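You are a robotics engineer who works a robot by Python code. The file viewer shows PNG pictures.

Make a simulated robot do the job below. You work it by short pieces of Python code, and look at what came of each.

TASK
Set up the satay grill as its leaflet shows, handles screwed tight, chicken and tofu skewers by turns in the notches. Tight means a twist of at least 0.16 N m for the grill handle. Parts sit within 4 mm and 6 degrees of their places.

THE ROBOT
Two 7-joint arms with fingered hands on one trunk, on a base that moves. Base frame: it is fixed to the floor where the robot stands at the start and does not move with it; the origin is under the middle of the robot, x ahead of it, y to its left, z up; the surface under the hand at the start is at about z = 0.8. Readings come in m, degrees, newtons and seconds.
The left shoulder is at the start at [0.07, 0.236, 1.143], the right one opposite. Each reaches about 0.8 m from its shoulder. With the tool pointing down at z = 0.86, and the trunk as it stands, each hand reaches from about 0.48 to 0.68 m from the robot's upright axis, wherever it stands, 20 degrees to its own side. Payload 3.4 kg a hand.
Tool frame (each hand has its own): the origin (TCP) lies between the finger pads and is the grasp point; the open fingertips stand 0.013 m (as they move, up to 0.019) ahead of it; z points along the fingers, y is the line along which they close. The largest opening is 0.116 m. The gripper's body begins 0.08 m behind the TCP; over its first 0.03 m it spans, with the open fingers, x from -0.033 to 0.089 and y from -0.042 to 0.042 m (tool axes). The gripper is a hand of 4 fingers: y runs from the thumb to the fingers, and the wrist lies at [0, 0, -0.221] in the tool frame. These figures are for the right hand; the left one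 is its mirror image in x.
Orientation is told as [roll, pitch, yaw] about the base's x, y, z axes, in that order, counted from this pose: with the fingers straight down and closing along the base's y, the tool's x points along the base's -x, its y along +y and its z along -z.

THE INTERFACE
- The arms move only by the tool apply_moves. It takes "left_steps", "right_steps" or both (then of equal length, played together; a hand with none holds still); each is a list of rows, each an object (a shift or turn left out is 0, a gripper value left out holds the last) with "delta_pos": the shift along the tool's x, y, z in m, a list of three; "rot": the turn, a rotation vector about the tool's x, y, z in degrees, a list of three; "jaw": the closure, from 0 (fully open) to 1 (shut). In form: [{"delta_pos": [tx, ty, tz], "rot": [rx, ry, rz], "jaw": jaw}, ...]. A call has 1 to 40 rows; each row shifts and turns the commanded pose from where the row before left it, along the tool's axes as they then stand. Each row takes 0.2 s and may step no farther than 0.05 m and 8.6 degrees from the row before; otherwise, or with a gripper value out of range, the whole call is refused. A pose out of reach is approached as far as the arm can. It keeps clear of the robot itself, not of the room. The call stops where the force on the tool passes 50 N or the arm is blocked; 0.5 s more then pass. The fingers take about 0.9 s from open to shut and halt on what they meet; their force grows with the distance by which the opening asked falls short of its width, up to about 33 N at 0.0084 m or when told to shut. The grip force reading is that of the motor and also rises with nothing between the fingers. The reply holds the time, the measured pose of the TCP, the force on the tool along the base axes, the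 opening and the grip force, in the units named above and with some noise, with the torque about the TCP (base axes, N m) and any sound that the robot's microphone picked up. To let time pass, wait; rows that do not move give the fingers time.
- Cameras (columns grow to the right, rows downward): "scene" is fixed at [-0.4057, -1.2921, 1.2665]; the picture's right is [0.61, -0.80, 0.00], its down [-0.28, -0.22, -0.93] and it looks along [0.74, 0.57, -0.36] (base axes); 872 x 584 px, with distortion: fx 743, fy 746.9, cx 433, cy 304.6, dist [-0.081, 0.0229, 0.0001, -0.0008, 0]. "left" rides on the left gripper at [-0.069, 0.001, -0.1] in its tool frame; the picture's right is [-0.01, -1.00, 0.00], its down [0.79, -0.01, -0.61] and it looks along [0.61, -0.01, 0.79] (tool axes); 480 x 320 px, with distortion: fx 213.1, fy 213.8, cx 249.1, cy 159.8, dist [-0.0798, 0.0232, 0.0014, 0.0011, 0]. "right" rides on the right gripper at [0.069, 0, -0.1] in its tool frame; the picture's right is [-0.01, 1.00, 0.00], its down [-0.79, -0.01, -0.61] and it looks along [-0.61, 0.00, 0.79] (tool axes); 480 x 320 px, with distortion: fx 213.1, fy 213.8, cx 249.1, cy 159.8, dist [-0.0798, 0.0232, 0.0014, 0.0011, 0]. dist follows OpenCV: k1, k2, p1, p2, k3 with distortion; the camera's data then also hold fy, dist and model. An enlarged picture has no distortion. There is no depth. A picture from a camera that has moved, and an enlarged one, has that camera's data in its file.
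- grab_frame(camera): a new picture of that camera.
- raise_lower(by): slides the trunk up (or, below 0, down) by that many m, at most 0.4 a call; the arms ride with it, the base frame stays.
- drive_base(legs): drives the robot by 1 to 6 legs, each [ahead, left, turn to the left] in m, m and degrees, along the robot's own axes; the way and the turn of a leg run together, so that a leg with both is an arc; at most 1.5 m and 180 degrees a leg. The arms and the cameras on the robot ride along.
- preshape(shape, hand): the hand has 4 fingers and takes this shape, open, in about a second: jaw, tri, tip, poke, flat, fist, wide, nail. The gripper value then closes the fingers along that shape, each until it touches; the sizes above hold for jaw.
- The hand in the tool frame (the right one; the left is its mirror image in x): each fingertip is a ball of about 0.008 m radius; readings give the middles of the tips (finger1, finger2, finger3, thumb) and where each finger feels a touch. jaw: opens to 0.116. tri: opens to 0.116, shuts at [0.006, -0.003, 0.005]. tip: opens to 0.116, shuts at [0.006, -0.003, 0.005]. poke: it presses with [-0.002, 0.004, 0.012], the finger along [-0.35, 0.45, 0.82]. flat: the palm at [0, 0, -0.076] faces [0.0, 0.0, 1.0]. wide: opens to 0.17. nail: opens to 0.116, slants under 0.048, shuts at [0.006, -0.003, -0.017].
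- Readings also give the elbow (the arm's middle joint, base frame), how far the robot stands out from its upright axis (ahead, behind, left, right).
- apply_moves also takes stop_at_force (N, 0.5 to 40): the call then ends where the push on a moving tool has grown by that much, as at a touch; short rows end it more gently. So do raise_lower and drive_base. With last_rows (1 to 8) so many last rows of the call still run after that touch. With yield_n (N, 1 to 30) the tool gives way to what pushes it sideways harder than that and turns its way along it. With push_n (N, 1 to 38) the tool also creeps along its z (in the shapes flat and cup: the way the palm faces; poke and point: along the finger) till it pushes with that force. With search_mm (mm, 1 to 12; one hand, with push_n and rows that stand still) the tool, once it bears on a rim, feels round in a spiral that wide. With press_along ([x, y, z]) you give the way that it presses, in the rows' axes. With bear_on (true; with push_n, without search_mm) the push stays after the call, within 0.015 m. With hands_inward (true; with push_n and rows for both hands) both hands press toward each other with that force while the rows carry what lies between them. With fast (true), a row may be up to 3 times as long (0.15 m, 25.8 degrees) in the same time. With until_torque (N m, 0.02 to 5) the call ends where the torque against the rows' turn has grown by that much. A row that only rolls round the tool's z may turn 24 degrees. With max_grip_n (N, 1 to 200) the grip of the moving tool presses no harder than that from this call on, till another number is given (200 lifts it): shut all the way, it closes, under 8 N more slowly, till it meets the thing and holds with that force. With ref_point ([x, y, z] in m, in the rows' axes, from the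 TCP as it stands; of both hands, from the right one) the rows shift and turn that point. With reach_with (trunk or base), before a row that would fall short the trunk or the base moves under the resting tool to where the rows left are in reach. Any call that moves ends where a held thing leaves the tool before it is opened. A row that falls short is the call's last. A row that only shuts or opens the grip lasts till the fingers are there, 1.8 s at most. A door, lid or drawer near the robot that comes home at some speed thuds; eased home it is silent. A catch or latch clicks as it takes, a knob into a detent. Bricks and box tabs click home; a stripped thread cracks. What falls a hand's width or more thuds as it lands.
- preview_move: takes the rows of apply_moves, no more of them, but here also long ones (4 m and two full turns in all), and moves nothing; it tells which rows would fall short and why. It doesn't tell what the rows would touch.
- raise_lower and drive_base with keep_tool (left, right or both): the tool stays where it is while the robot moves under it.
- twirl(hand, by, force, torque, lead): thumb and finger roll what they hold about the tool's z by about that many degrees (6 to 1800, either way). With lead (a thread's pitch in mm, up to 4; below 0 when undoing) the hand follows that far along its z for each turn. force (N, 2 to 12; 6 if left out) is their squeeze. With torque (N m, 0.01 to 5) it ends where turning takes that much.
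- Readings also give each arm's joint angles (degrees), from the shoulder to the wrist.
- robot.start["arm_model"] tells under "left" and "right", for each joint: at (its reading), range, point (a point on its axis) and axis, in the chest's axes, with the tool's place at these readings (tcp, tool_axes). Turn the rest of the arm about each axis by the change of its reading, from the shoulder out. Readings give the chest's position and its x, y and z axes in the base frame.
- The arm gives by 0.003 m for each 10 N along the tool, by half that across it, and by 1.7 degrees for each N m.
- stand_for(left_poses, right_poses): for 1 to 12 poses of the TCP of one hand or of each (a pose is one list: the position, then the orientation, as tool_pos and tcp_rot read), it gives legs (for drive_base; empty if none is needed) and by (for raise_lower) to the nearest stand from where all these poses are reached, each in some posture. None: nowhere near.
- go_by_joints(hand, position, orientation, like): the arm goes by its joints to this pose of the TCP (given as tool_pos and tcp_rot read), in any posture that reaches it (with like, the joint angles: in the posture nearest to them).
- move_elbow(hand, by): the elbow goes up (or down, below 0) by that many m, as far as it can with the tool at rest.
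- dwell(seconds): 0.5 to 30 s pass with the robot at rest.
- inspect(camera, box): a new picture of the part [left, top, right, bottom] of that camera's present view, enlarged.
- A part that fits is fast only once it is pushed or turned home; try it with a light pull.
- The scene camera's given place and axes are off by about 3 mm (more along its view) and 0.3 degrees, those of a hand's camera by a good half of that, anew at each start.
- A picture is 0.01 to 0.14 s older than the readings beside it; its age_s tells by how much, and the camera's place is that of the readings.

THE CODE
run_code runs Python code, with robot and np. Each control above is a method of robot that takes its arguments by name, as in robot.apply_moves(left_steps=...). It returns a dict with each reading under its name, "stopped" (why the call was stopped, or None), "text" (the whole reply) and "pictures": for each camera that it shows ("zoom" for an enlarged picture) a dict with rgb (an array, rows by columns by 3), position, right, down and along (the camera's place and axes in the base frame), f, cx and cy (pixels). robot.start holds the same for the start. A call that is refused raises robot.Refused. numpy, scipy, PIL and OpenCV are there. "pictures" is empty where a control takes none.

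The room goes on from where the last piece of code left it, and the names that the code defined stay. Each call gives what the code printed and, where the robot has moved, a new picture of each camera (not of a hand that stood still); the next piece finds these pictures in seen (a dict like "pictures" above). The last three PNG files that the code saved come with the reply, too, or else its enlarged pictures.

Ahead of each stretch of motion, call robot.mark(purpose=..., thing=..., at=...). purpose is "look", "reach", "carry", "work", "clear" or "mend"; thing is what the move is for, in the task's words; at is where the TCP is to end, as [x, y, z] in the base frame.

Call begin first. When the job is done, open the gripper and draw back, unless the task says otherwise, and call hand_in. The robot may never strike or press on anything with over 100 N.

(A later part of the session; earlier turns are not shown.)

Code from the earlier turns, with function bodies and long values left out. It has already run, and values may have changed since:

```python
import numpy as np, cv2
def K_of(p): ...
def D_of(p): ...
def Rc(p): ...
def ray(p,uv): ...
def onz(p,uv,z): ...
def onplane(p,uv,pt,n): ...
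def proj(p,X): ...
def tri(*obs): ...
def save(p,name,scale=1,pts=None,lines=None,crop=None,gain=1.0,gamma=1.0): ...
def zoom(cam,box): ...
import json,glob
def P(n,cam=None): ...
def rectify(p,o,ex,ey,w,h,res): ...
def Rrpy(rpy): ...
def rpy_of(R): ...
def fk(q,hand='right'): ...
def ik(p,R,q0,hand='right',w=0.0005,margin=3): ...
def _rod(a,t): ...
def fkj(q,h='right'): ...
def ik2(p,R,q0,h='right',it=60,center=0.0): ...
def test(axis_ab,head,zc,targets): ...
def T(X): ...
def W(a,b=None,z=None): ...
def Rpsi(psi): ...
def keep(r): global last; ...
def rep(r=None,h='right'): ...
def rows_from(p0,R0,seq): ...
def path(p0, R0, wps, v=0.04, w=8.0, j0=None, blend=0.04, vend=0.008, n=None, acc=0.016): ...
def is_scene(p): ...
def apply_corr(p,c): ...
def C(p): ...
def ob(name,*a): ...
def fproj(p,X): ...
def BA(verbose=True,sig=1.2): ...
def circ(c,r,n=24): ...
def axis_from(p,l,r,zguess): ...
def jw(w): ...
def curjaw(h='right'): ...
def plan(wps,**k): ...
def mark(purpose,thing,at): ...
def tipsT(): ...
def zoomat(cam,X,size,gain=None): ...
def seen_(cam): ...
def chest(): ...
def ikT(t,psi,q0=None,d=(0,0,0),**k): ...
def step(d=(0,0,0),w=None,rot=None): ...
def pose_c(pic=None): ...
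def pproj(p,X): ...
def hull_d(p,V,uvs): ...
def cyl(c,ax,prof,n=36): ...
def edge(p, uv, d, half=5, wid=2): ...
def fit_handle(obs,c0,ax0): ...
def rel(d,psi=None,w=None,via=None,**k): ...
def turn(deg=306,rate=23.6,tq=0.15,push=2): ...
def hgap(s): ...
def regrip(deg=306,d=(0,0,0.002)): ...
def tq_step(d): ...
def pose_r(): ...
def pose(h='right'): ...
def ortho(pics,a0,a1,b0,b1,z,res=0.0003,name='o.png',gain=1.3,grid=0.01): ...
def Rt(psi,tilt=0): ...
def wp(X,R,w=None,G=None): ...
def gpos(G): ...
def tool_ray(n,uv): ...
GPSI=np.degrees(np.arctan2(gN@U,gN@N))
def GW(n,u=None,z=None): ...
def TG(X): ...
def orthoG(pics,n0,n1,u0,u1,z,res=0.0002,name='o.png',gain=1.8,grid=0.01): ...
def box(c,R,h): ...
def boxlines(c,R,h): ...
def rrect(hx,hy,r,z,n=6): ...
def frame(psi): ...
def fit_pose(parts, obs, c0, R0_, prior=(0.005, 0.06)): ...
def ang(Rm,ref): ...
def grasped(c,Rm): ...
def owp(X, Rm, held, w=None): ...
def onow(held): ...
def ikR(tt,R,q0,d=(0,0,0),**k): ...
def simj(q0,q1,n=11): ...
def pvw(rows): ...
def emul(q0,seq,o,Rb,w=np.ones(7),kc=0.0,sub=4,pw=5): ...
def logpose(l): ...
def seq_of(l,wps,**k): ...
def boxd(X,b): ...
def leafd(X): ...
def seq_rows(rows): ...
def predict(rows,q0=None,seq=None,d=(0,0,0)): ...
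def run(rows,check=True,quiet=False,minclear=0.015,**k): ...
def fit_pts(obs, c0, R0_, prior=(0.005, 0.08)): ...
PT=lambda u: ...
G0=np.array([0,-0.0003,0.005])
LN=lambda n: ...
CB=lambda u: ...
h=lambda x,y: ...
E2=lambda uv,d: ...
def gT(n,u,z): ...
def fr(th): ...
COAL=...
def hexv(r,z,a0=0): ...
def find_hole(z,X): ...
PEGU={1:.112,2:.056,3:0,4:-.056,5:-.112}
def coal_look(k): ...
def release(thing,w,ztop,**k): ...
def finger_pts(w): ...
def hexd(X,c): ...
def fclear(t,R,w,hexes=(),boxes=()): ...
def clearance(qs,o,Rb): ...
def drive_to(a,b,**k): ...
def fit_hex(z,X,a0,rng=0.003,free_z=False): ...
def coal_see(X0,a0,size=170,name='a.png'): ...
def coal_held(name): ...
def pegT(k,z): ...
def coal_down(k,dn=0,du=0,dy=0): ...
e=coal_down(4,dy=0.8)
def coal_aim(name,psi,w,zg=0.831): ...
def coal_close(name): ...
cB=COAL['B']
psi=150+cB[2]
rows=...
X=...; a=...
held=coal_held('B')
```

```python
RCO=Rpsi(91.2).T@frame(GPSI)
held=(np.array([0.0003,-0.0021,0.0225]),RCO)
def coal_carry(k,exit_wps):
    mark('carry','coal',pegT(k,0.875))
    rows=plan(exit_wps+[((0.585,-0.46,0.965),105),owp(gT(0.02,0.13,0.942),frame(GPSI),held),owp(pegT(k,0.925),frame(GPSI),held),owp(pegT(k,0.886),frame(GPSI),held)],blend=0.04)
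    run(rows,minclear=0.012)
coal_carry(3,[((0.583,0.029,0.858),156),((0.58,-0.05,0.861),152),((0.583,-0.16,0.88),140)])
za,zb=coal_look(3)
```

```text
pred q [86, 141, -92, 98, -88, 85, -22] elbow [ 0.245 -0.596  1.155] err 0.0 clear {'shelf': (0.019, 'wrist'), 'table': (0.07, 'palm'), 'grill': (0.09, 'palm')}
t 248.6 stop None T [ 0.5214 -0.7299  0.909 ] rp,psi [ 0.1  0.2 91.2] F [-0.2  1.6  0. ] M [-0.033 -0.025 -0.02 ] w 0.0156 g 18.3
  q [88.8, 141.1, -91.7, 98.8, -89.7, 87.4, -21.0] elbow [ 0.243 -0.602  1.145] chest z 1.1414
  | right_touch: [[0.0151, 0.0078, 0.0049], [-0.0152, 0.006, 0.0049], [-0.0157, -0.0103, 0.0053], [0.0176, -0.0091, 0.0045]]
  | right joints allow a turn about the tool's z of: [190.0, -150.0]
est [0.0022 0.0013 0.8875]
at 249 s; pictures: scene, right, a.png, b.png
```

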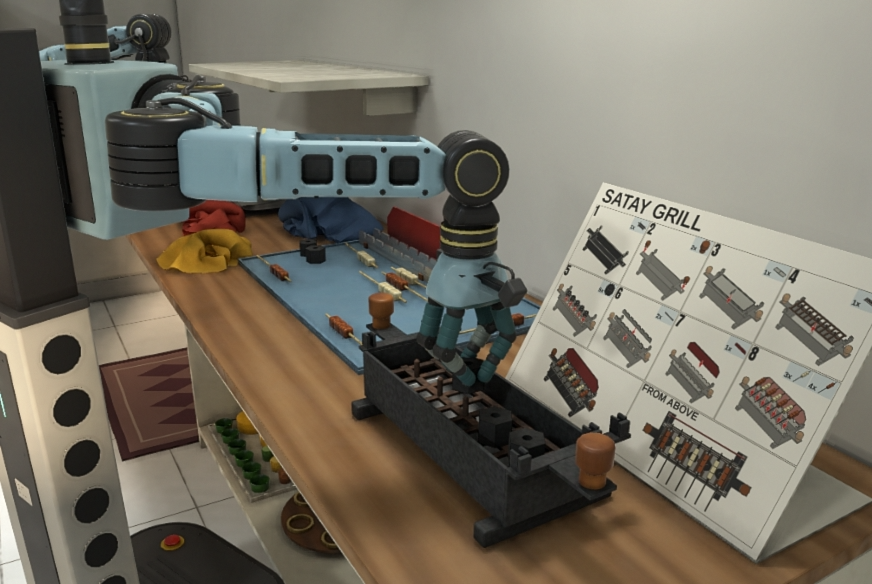

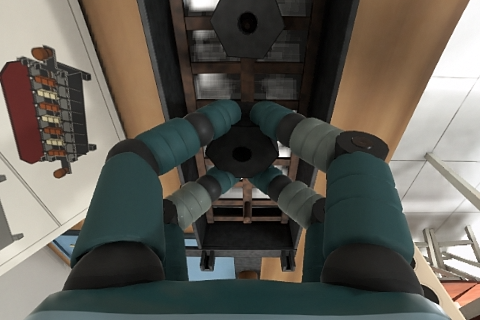

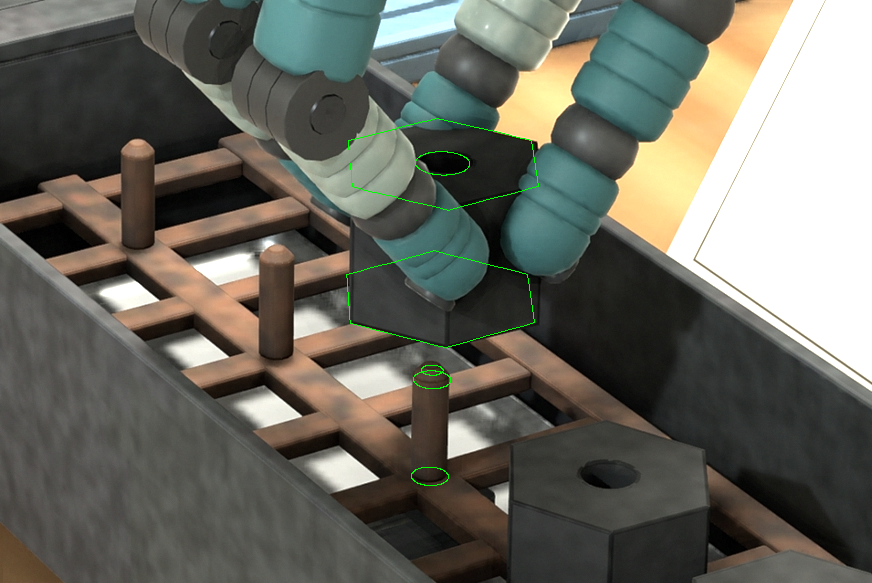

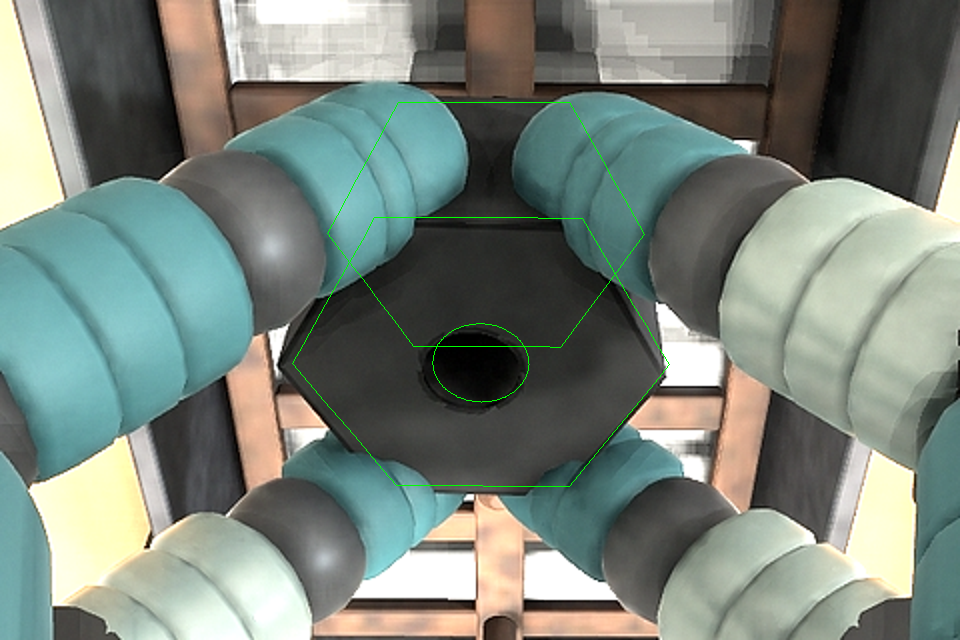

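```python
e=coal_down(3,dn=-0.0003,du=0.0003,dy=0.7)
assert e[2]<0.855
release('coal',0.032,0.935)
X,a=coal_see(GW(0,PEGU[3],0.879),GPSI,140,name='c.png'); print(TG(X),a-GPSI)
COAL['C']=(0.639,0.0622,5.9);COAL['D']=(0.6348,0.0112,-25.4)
cC=COAL['C'];psi=90+cC[2]; mark('reach','coal',(cC[0],cC[1],0.831))
rows=plan([((0.55,-0.64,0.95),92,0.03),((0.595,-0.47,0.95),93,0.03),((0.63,-0.16,0.878),psi,0.028),((cC[0],-0.05,0.861),psi,0.028),((cC[0],cC[1],0.860),psi,0.028)],blend=0.05)
run(rows,minclear=0.012); print(T(pose()[0]))
X,a=coal_see(W(cC[0],cC[1],0.8364),cC[2],150)
```

```text
t 250.2 stop stopped in row 6 (right hand): the force on the tool changed by as much as was asked; the commanded pose now lies on the row's line, as far along as the tool got T [ 0.517  -0.731   0.8968] rp,psi [ 0.   0.1 92. ] F [-0.4 -0.2  0. ] M [-0.032 -0.002  0.   ] w 0.0155 g 18.0
  q [88.9, 141.8, -94.0, 98.9, -90.0, 85.2, -22.5] elbow [ 0.242 -0.596  1.144] chest z 1.1413
  | right_touch: [[0.0153, 0.0085, 0.0049], [-0.0152, 0.0046, 0.005], [-0.0153, -0.0104, 0.0066], [0.0168, -0.0089, 0.0039]]
  | right joints allow a turn about the tool's z of: [190.0, -150.0]
  | stopped in row 6 (right hand): the force on the tool changed by as much as was asked; the commanded pose now lies on the row's line, as far along as the tool got
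est [-0.0025 -0.0001  0.8742]
Traceback (most recent call last):
  File "code112", line 3, in <module>
    assert e[2]<0.855
           ^^^^^^^^^^
AssertionError
at 250 s; pictures: scene, right
```

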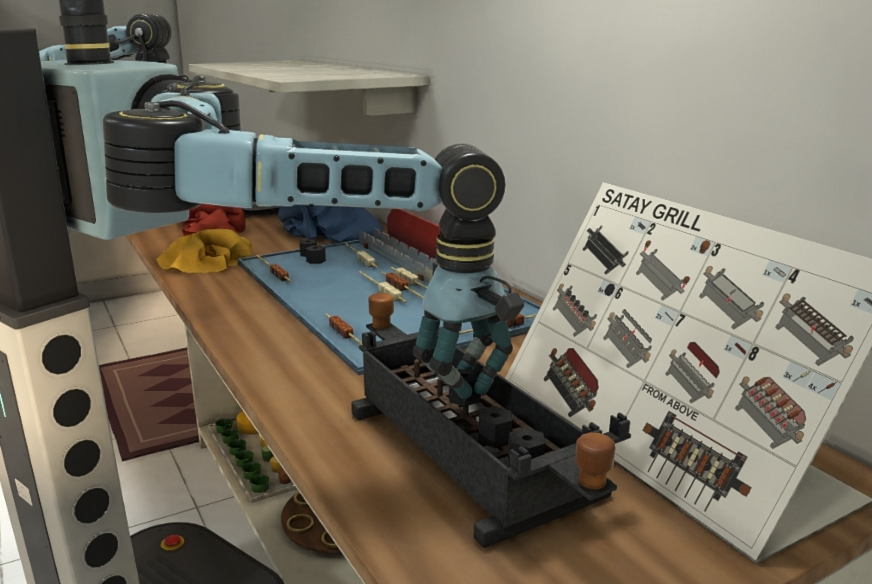

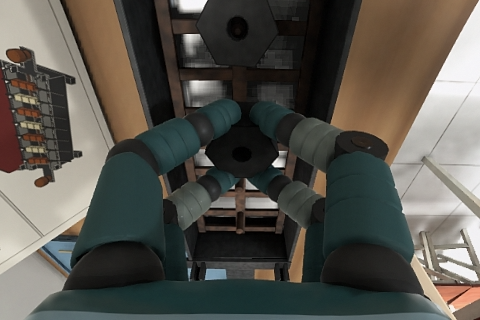

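```python
run([step((0.001,0,0.0005)),step((0.001,0,0))]+[step((0,0,-0.002))]*2+[step((0,0,-0.004))]*4+[step((0,0,-0.002))]*4,stop_at_force=3,check=False)
c,Rm=onow(held);print('est',TG(c)); za,zb=coal_look(3)
```

```text
t 253.1 stop stopped in row 12 (right hand): the force on the tool changed by as much as was asked; the commanded pose now lies on the row's line, as far along as the tool got T [ 0.5195 -0.7305  0.8725] rp,psi [ 0.   0.1 92.1] F [1.2 0.1 1.8] M [ 0.015 -0.037  0.01 ] w 0.0155 g 18.0
  q [89.3, 140.9, -97.9, 98.2, -90.8, 81.6, -22.3] elbow [ 0.246 -0.599  1.14 ] chest z 1.1414
  | right_touch: [[0.0145, 0.0078, 0.0048], [-0.0157, 0.0051, 0.0048], [-0.0152, -0.0097, 0.0068], [0.0171, -0.0091, 0.0043]]
  | right joints allow a turn about the tool's z of: [190.0, -150.0]
  | stopped in row 12 (right hand): the force on the tool changed by as much as was asked; the commanded pose now lies on the row's line, as far along as the tool got
est [-0.0005  0.0015  0.8509]
est [-0.0005  0.0015  0.8509]
at 253 s; pictures: scene, right, a.png, b.png
```

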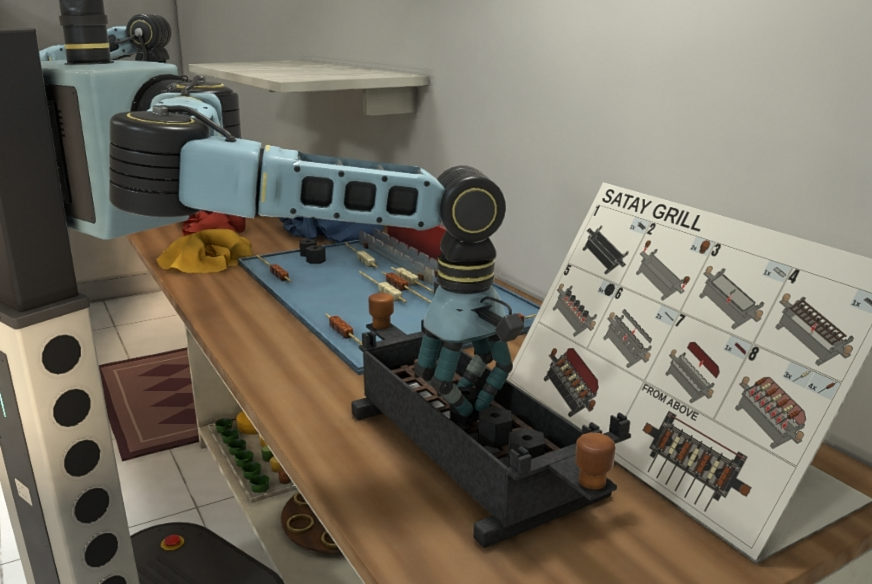

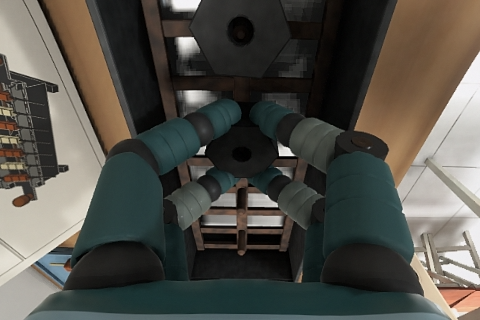

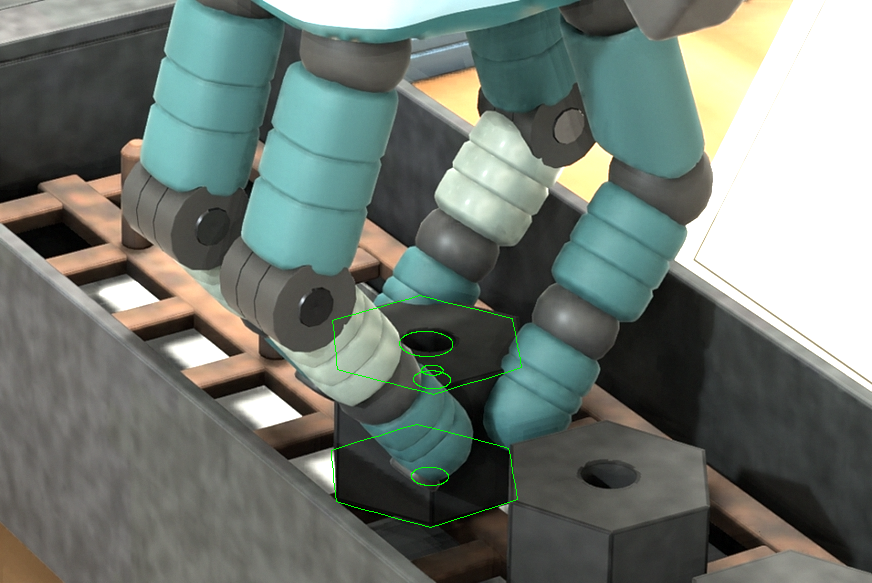

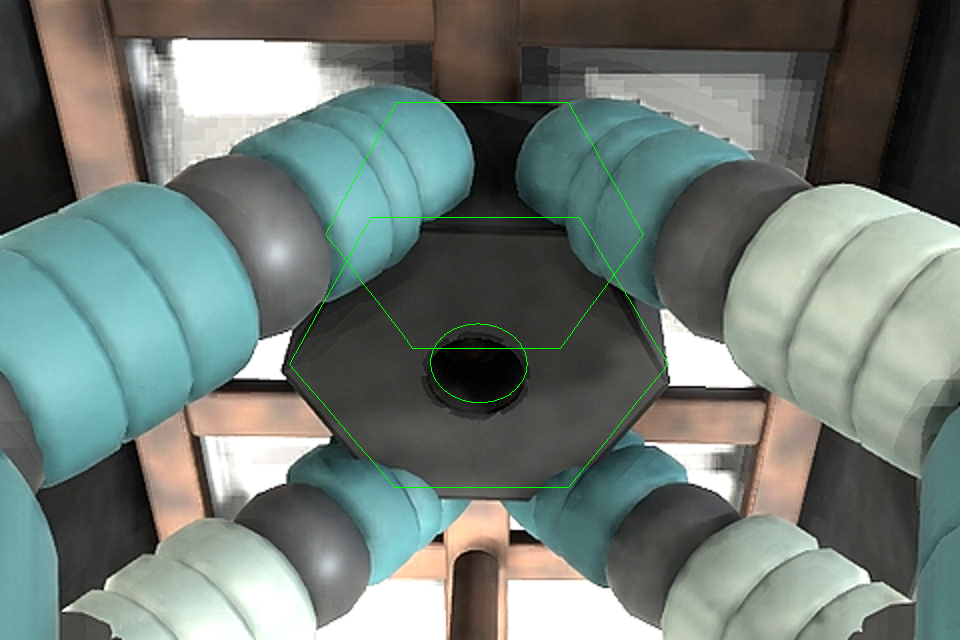

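```python
release('coal',0.032,0.935)
X,a=coal_see(GW(0,PEGU[3],0.879),GPSI,140,name='c.png'); print(TG(X),a-GPSI)
COAL['C']=(0.639,0.0622,5.9);COAL['D']=(0.6348,0.0112,-25.4)
cC=COAL['C'];psi=90+cC[2]; mark('reach','coal',(cC[0],cC[1],0.831))
rows=plan([((0.55,-0.64,0.95),92,0.03),((0.595,-0.47,0.95),93,0.03),((0.63,-0.16,0.878),psi,0.028),((cC[0],-0.05,0.861),psi,0.028),((cC[0],cC[1],0.860),psi,0.028)],blend=0.05)
run(rows,minclear=0.012); print(T(pose()[0]))
X,a=coal_see(W(cC[0],cC[1],0.8364),cC[2],150)
```

```text
coal [ 0.5206 -0.7314  0.879 ] yaw -0.5 score 12.0 11.8
[-0.001   0.0001  0.879 ] -1.1
pred q [79, 6, -86, 72, -101, 89, 82] elbow [ 0.599 -0.239  1.095] err 0.0 clear {'shelf': (0.014, 'wrist'), 'brk': (0.082, 'wrist'), 'table': (0.089, 'palm')}
t 261.1 stop None T [0.6412 0.0628 0.864 ] rp,psi [ 0.  -0.3 96.1] F [ 0.2 -1.   0.2] M [-0.011 -0.026  0.02 ] w 0.0278 g 0.1
  q [79.6, 6.4, -85.6, 72.8, -100.9, 89.5, 82.4] elbow [ 0.602 -0.243  1.092] chest z 1.14
  | right joints allow a turn about the tool's z of: [90.0, -250.0]
[0.6407 0.0629 0.8647]
coal [0.6387 0.0623 0.8364] yaw 5.9 score 12.0 11.1
at 261 s; pictures: scene, right, c.png, a.png
```

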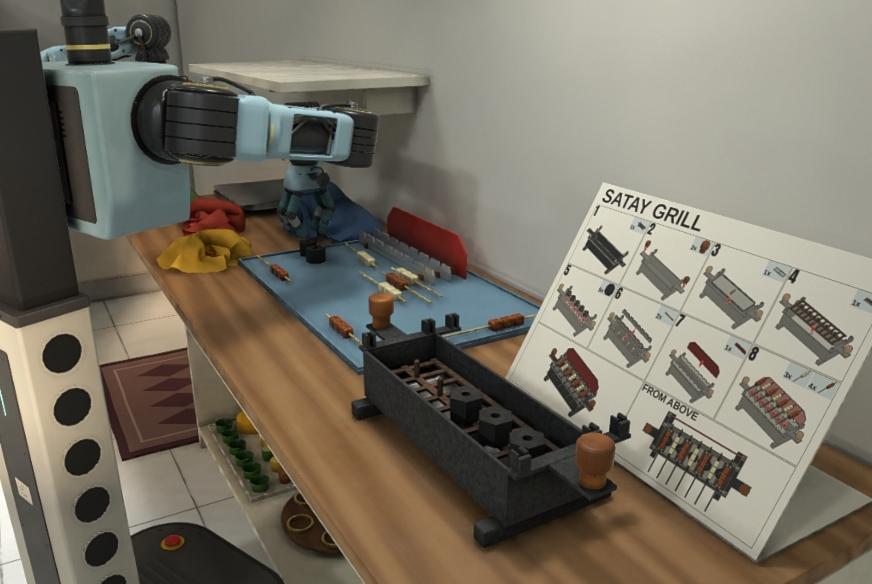

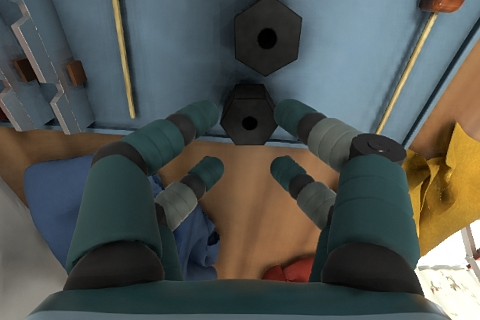

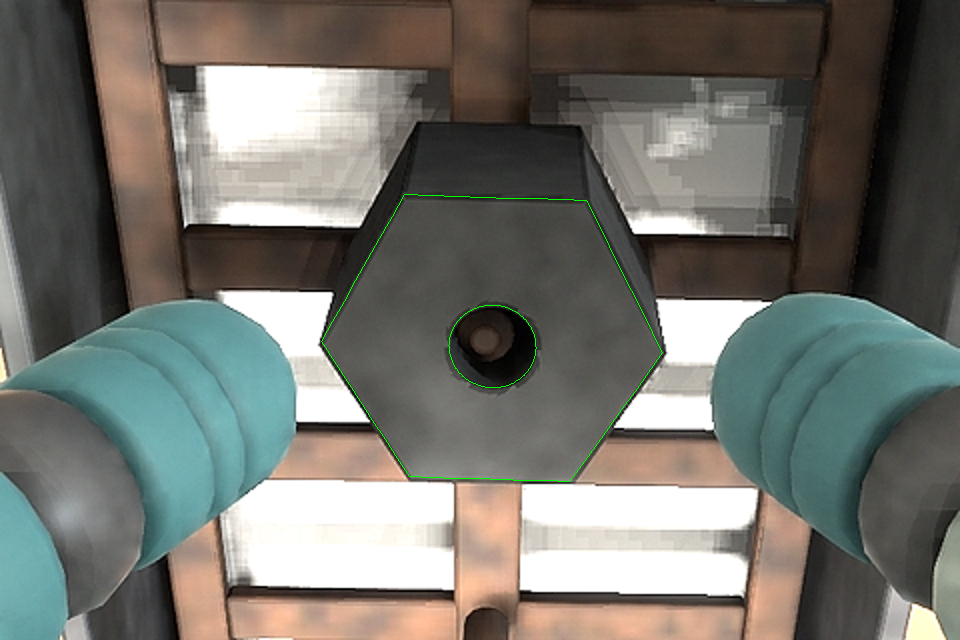

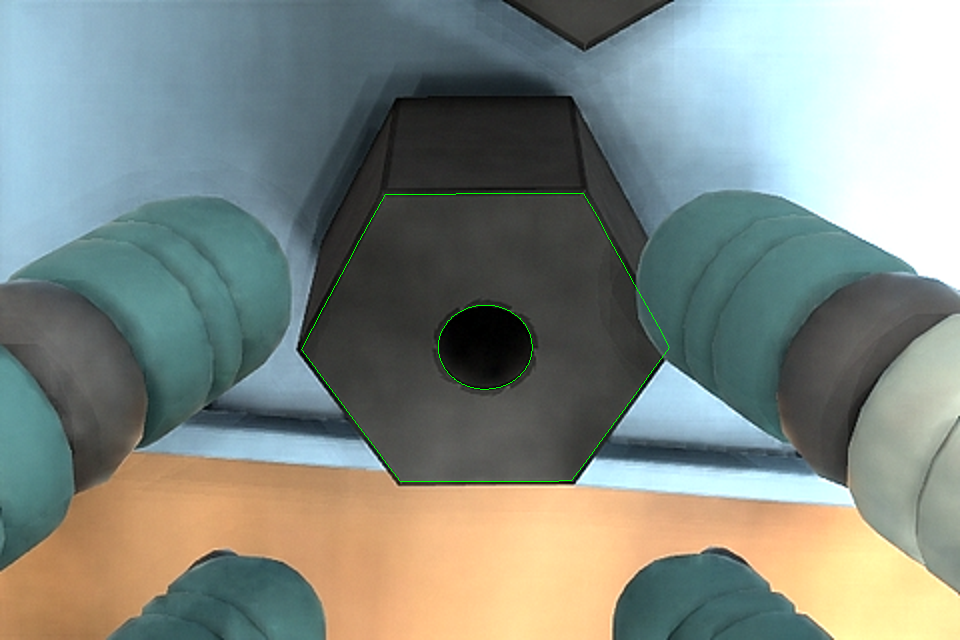

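```python
zrl=C(zoom('right',[0,20,150,150])); print(sorted(glob.glob('pics/*zoom.png'))[-1])
coal_aim('C',psi,0.028); coal_close('C'); hd=coal_held('C')
held=(hd[0]+[0.0006,-0.0002,-0.001],RCO)
t=T(pose()[0])
coal_carry(2,[((t[0]-0.002,t[1],0.857),psi),((0.59,0.052,0.859),psi),((0.584,-0.05,0.861),psi),((0.584,-0.16,0.88),psi)])
za,zb=coal_look(2)
```

```text
pics/598_zoom.png
coal [0.6387 0.0623 0.8364] yaw 5.9 score 12.0 10.6
off [-0.0017 -0.0007 -0.0241]
coal [0.6383 0.0631 0.8364] yaw 5.9 score 12.0 8.3
off [-0.0006  0.0019  0.0089]
t 264.7 stop None T [0.6387 0.0616 0.8303] rp,psi [ 0.4  0.1 95.4] F [-0.8  0.9  2.9] M [-0.018 -0.008 -0.03 ] w 0.0127 g 18.0
  q [76.7, 5.3, -87.7, 70.5, -102.6, 86.7, 82.2] elbow [ 0.6   -0.24   1.079] chest z 1.1396
  | right_touch: [[0.0134, 0.0104, 0.0057], [-0.0144, 0.0086, 0.0027], [-0.0139, -0.0105, 0.0062], [0.0149, -0.0104, 0.0016]]
  | right joints allow a turn about the tool's z of: [90.0, -250.0]
coal [0.6386 0.063  0.8366] yaw 10.0 score 12.0 10.4
held [ 0.0005 -0.0009  0.0227]
pred q [87, 146, -92, 112, -89, 86, -12] elbow [ 0.225 -0.588  1.149] err 0.0 clear {'shelf': (0.017, 'wrist'), 'table': (0.069, 'palm'), 'brk': (0.083, 'wrist')}
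t 268.7 stop None T [ 0.5865 -0.3188  0.9223] rp,psi [  0.1  -0.2 100.7] F [ 0.6 -0.2 -0.1] M [-0.034  0.029 -0.01 ] w 0.0123 g 17.6
  q [78.7, 95.3, -78.0, 143.9, -88.6, 89.5, 60.5] elbow [ 0.461 -0.6    1.146] chest z 1.1385
  | right_touch: [[0.0141, 0.0099, 0.0062], [-0.0139, 0.0078, 0.0017], [-0.0147, -0.0101, 0.0061], [0.0152, -0.0097, 0.0018]]
  | right hand out of reach, approached as far as the arm can: row 13 (row 13: joint 4 at its end (1 is at the shoulder); short by 0.01 m and 0.0 degrees)
  | right joints allow a turn about the tool's z of: [110.0, -230.0]
est [0.0704 0.4116 0.9005]
at 269 s; pictures: scene, right, a.png, b.png
```

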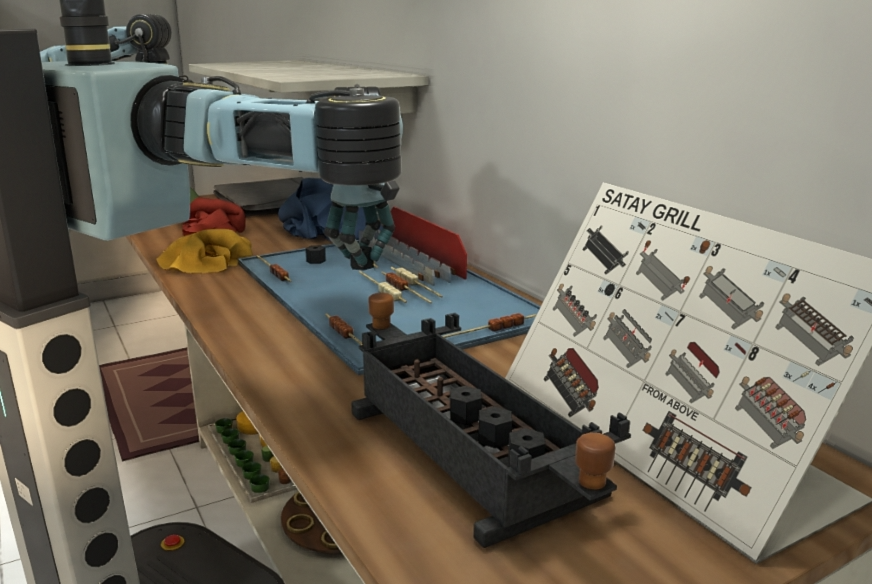

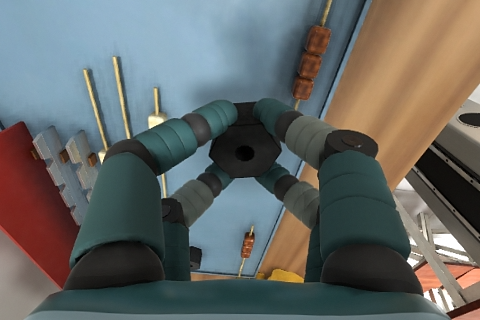

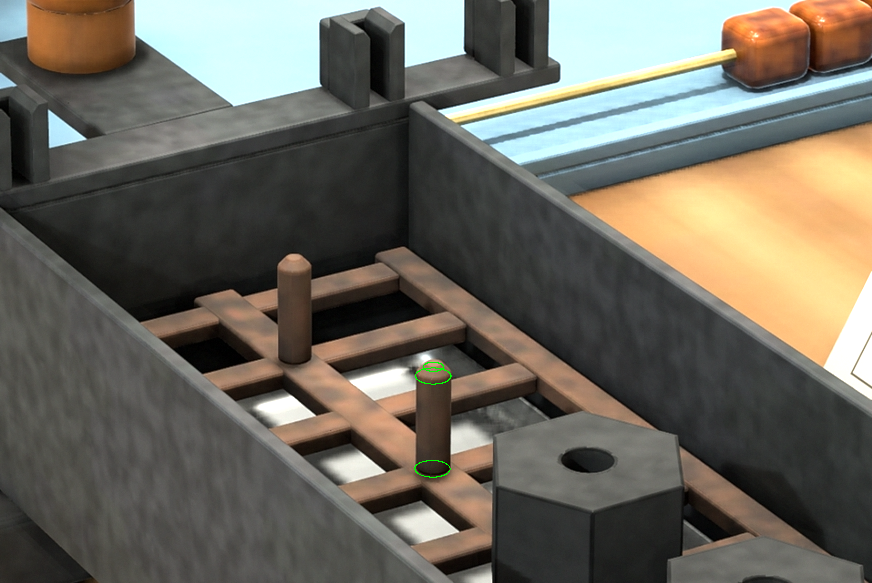

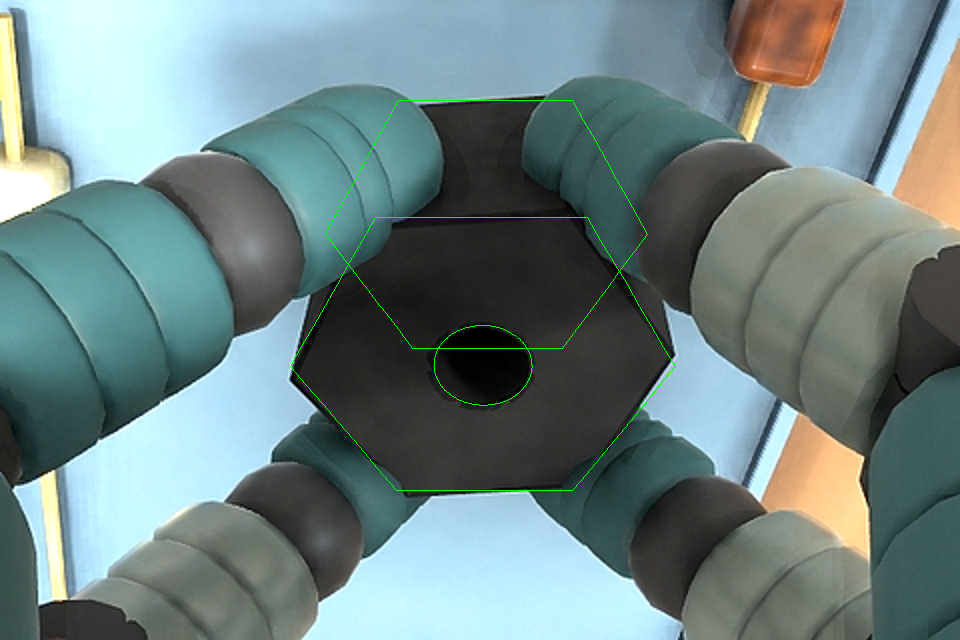

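```python
rows=plan([((0.615,-0.43,0.955),98),((0.595,-0.54,0.965),93),owp(pegT(2,0.93),frame(GPSI-0.8),held),owp(pegT(2,0.884),frame(GPSI-0.8),held)],blend=0.04)
run(rows); za,zb=coal_look(2)
```

```text
pred q [85, 145, -92, 112, -88, 84, -11] elbow [ 0.226 -0.59   1.158] err 0.0 clear {'grill': (0.086, 'palm'), 'hL': (0.108, 'palm'), 'table': (0.132, 'palm')}
t 273.0 stop None T [ 0.5247 -0.675   0.9072] rp,psi [-0.1  0.1 90.6] F [-0.2  0.2 -0.4] M [ 0.003  0.045 -0.01 ] w 0.0109 g 18.1
  q [87.2, 144.5, -91.5, 112.2, -89.2, 86.2, -10.4] elbow [ 0.23  -0.592  1.148] chest z 1.1386
  | right_touch: [[0.0145, 0.0092, 0.0059], [-0.0147, 0.0089, 0.0019], [-0.0152, -0.0104, 0.0064], [0.0147, -0.0102, 0.003]]
  | right joints allow a turn about the tool's z of: [180.0, -160.0]
est [0.0053 0.0561 0.8856]
at 273 s; pictures: scene, right, a.png, b.png
```

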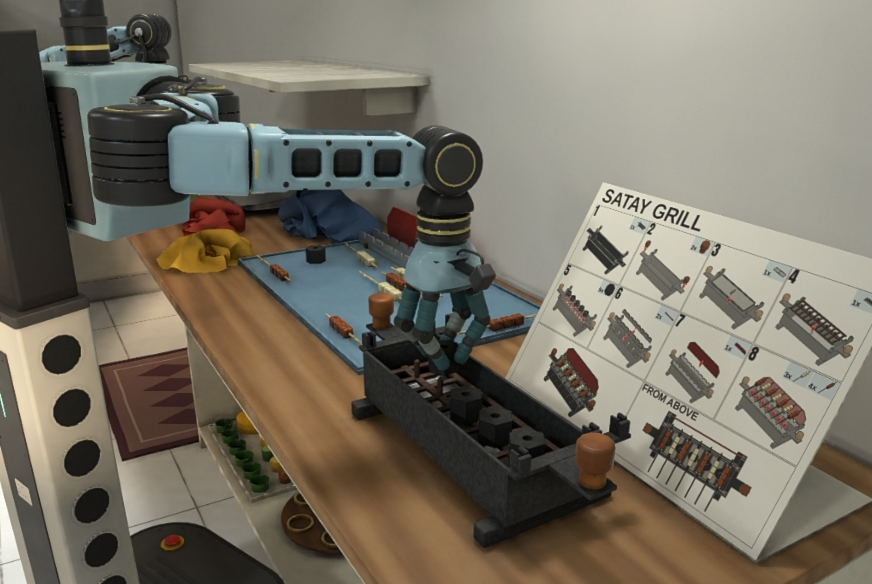

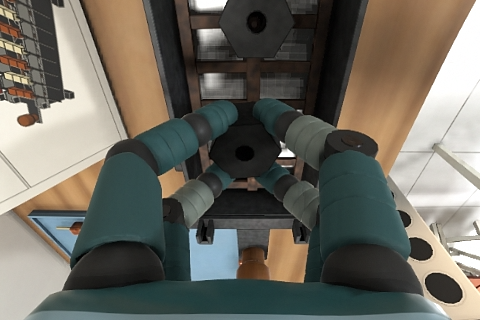

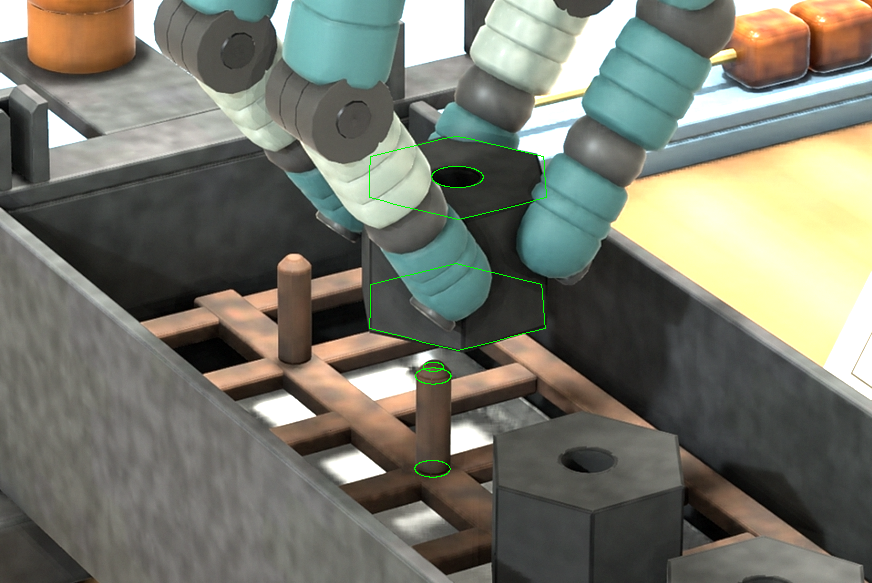

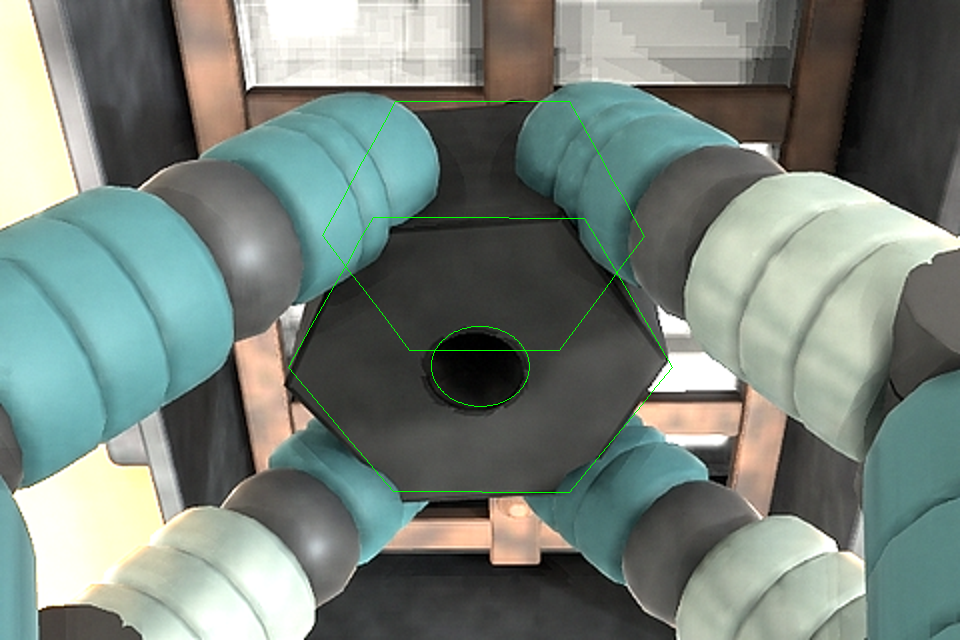

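```python
import inspect as _i
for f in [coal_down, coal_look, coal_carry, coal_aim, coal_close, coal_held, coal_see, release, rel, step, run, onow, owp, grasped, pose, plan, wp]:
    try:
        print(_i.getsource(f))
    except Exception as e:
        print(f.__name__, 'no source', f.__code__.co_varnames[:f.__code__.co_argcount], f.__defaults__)
print(onow(held))
```

```text
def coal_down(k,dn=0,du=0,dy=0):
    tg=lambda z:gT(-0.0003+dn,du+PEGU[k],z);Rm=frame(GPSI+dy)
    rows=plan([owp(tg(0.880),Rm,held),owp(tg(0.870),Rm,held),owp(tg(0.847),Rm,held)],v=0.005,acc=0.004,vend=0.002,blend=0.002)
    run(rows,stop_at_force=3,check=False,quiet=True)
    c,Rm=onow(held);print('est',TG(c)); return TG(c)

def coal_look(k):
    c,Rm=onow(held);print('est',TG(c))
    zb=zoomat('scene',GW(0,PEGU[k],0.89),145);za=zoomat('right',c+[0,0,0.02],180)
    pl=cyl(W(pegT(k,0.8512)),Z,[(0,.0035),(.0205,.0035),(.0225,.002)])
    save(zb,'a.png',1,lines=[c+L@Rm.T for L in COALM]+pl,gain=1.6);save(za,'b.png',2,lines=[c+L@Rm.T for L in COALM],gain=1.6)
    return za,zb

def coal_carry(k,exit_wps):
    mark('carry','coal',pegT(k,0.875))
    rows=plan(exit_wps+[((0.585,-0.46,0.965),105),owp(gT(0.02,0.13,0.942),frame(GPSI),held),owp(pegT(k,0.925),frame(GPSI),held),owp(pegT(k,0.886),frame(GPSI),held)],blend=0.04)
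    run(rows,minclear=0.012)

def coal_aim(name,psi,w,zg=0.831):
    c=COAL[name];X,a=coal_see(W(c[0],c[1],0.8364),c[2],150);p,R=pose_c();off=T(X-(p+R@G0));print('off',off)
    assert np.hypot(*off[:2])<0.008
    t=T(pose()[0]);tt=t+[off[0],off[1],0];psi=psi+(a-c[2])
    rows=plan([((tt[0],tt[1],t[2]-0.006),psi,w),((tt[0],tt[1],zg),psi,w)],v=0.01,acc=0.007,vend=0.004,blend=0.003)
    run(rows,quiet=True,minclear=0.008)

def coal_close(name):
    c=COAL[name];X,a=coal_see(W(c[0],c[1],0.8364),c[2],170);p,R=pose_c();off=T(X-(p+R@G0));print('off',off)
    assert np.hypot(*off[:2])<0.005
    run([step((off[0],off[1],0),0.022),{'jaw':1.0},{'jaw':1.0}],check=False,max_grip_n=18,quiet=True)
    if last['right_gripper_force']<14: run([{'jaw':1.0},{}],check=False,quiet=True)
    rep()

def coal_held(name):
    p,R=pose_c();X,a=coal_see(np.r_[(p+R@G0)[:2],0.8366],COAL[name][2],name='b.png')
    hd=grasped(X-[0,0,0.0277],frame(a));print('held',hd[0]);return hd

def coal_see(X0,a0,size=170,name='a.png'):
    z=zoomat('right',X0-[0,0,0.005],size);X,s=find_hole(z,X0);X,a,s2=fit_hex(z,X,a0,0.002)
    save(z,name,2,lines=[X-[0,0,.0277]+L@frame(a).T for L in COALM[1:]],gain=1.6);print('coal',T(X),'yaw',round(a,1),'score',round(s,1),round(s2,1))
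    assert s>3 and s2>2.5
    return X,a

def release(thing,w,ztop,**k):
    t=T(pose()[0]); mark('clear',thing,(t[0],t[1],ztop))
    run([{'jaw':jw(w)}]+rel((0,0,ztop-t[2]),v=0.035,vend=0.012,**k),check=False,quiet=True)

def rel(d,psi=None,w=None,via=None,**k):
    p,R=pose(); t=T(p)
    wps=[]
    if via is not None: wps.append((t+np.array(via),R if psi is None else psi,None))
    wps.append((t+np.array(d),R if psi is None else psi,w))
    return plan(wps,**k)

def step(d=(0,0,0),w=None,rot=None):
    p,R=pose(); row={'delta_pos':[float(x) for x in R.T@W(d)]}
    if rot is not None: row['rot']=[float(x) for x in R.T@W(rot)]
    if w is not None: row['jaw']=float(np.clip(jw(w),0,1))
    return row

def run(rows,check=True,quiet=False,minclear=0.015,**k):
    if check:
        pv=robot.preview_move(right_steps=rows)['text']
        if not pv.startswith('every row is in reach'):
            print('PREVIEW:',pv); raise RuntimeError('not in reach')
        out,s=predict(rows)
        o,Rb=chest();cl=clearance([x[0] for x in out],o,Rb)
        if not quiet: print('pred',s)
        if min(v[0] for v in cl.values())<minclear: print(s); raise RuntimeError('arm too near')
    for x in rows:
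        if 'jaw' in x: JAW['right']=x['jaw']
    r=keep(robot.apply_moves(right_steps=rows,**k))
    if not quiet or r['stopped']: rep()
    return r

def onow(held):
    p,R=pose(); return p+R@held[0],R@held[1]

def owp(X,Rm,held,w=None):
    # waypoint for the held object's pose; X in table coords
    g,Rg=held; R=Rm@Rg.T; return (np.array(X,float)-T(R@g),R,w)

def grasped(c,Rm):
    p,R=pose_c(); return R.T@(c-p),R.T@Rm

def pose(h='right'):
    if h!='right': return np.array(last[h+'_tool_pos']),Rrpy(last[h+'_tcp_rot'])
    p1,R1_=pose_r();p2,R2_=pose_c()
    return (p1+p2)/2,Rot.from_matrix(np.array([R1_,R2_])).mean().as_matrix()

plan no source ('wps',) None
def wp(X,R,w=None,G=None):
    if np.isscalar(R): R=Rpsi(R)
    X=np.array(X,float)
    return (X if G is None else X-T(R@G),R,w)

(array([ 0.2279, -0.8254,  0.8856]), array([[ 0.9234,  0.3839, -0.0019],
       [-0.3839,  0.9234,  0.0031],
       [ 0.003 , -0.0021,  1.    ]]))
at 273 s; pictures: none, as the robot has not moved
```

```python
mark('carry','coal',pegT(2,0.875))
rows=plan([owp(gT(0.0006,PEGU[2],0.881),frame(GPSI-0.5),held)],v=0.005,acc=0.004,vend=0.002,blend=0.002)
run(rows,check=False,quiet=True,stop_at_force=3)
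za,zb=coal_look(2)
```

```text
est [-0.0018  0.0559  0.8806]
at 274 s; pictures: scene, right, a.png, b.png
```

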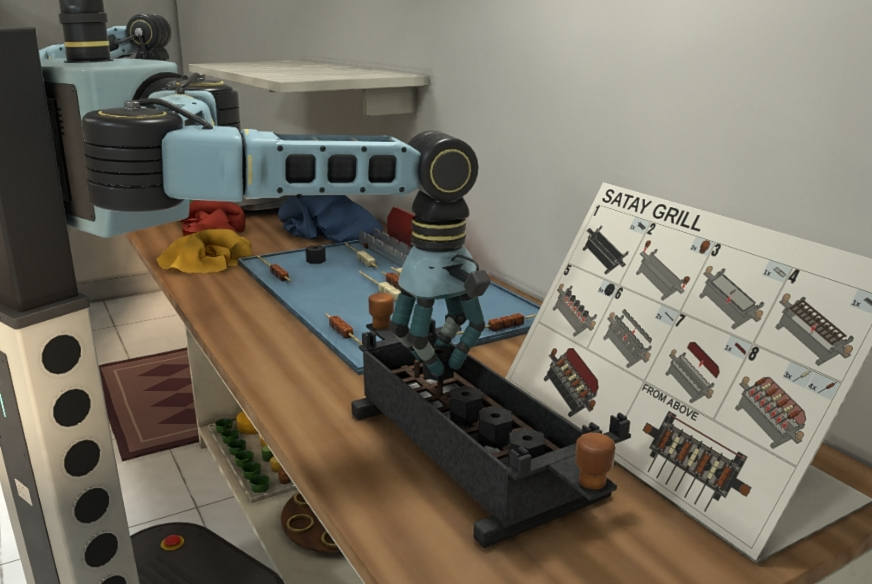

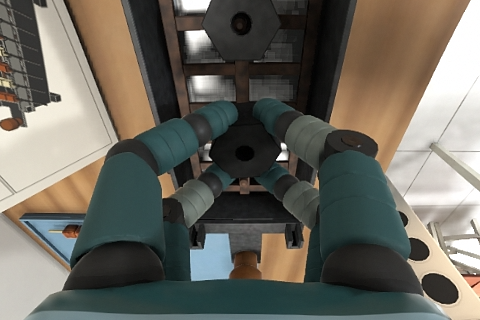

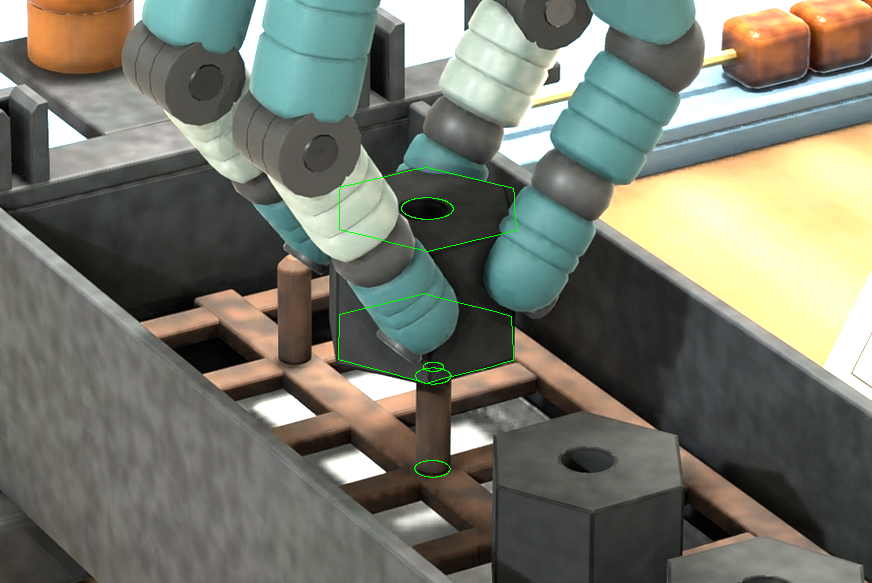

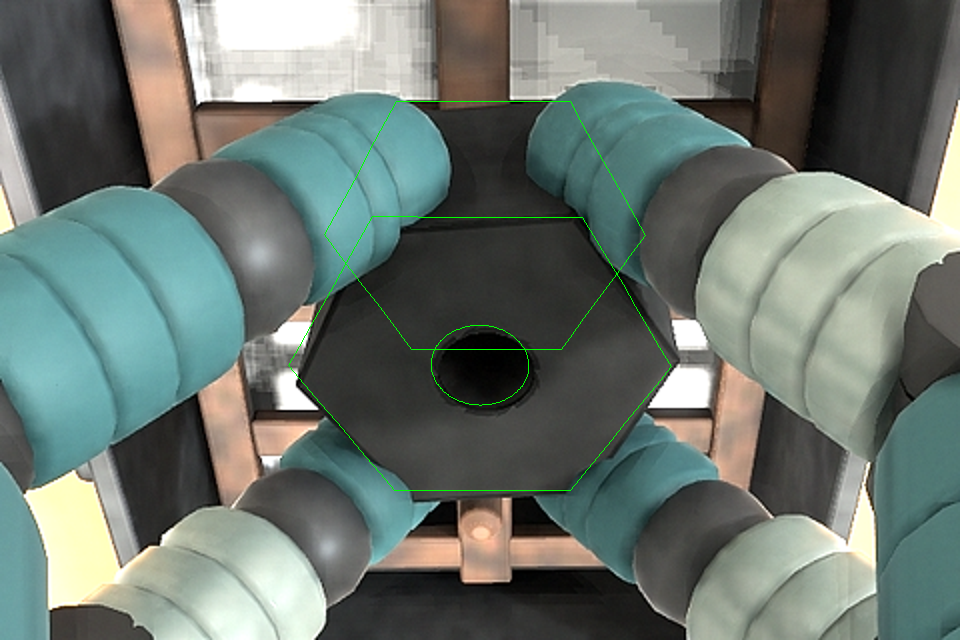

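```python
mark('carry','coal',pegT(2,0.872))
Rm=frame(GPSI-0.8);tg=lambda z:gT(-0.0006,PEGU[2],z)
rows=plan([owp(tg(0.876),Rm,held),owp(tg(0.868),Rm,held),owp(tg(0.847),Rm,held)],v=0.005,acc=0.004,vend=0.002,blend=0.002)
run(rows,stop_at_force=3,check=False,quiet=True)
za,zb=coal_look(2)
```

```text
t 276.4 stop stopped in row 8 (right hand): the force on the tool changed by as much as was asked; the commanded pose now lies on the row's line, as far along as the tool got T [ 0.5192 -0.673   0.8741] rp,psi [ 0.1  0.1 90.6] F [ 1.  -0.7 -1.1] M [ 0.026 -0.011  0.   ] w 0.0113 g 18.3
  q [89.5, 145.3, -98.6, 112.2, -93.1, 81.6, -11.0] elbow [ 0.228 -0.591  1.142] chest z 1.1433
  | right_touch: [[0.0148, 0.0086, 0.0059], [-0.0138, 0.0077, 0.0032], [-0.0155, -0.0094, 0.0055], [0.0154, -0.0101, 0.0028]]
  | right joints allow a turn about the tool's z of: [180.0, -160.0]
  | stopped in row 8 (right hand): the force on the tool changed by as much as was asked; the commanded pose now lies on the row's line, as far along as the tool got
est [-0.002   0.0577  0.8522]
at 276 s; pictures: scene, right, a.png, b.png
```

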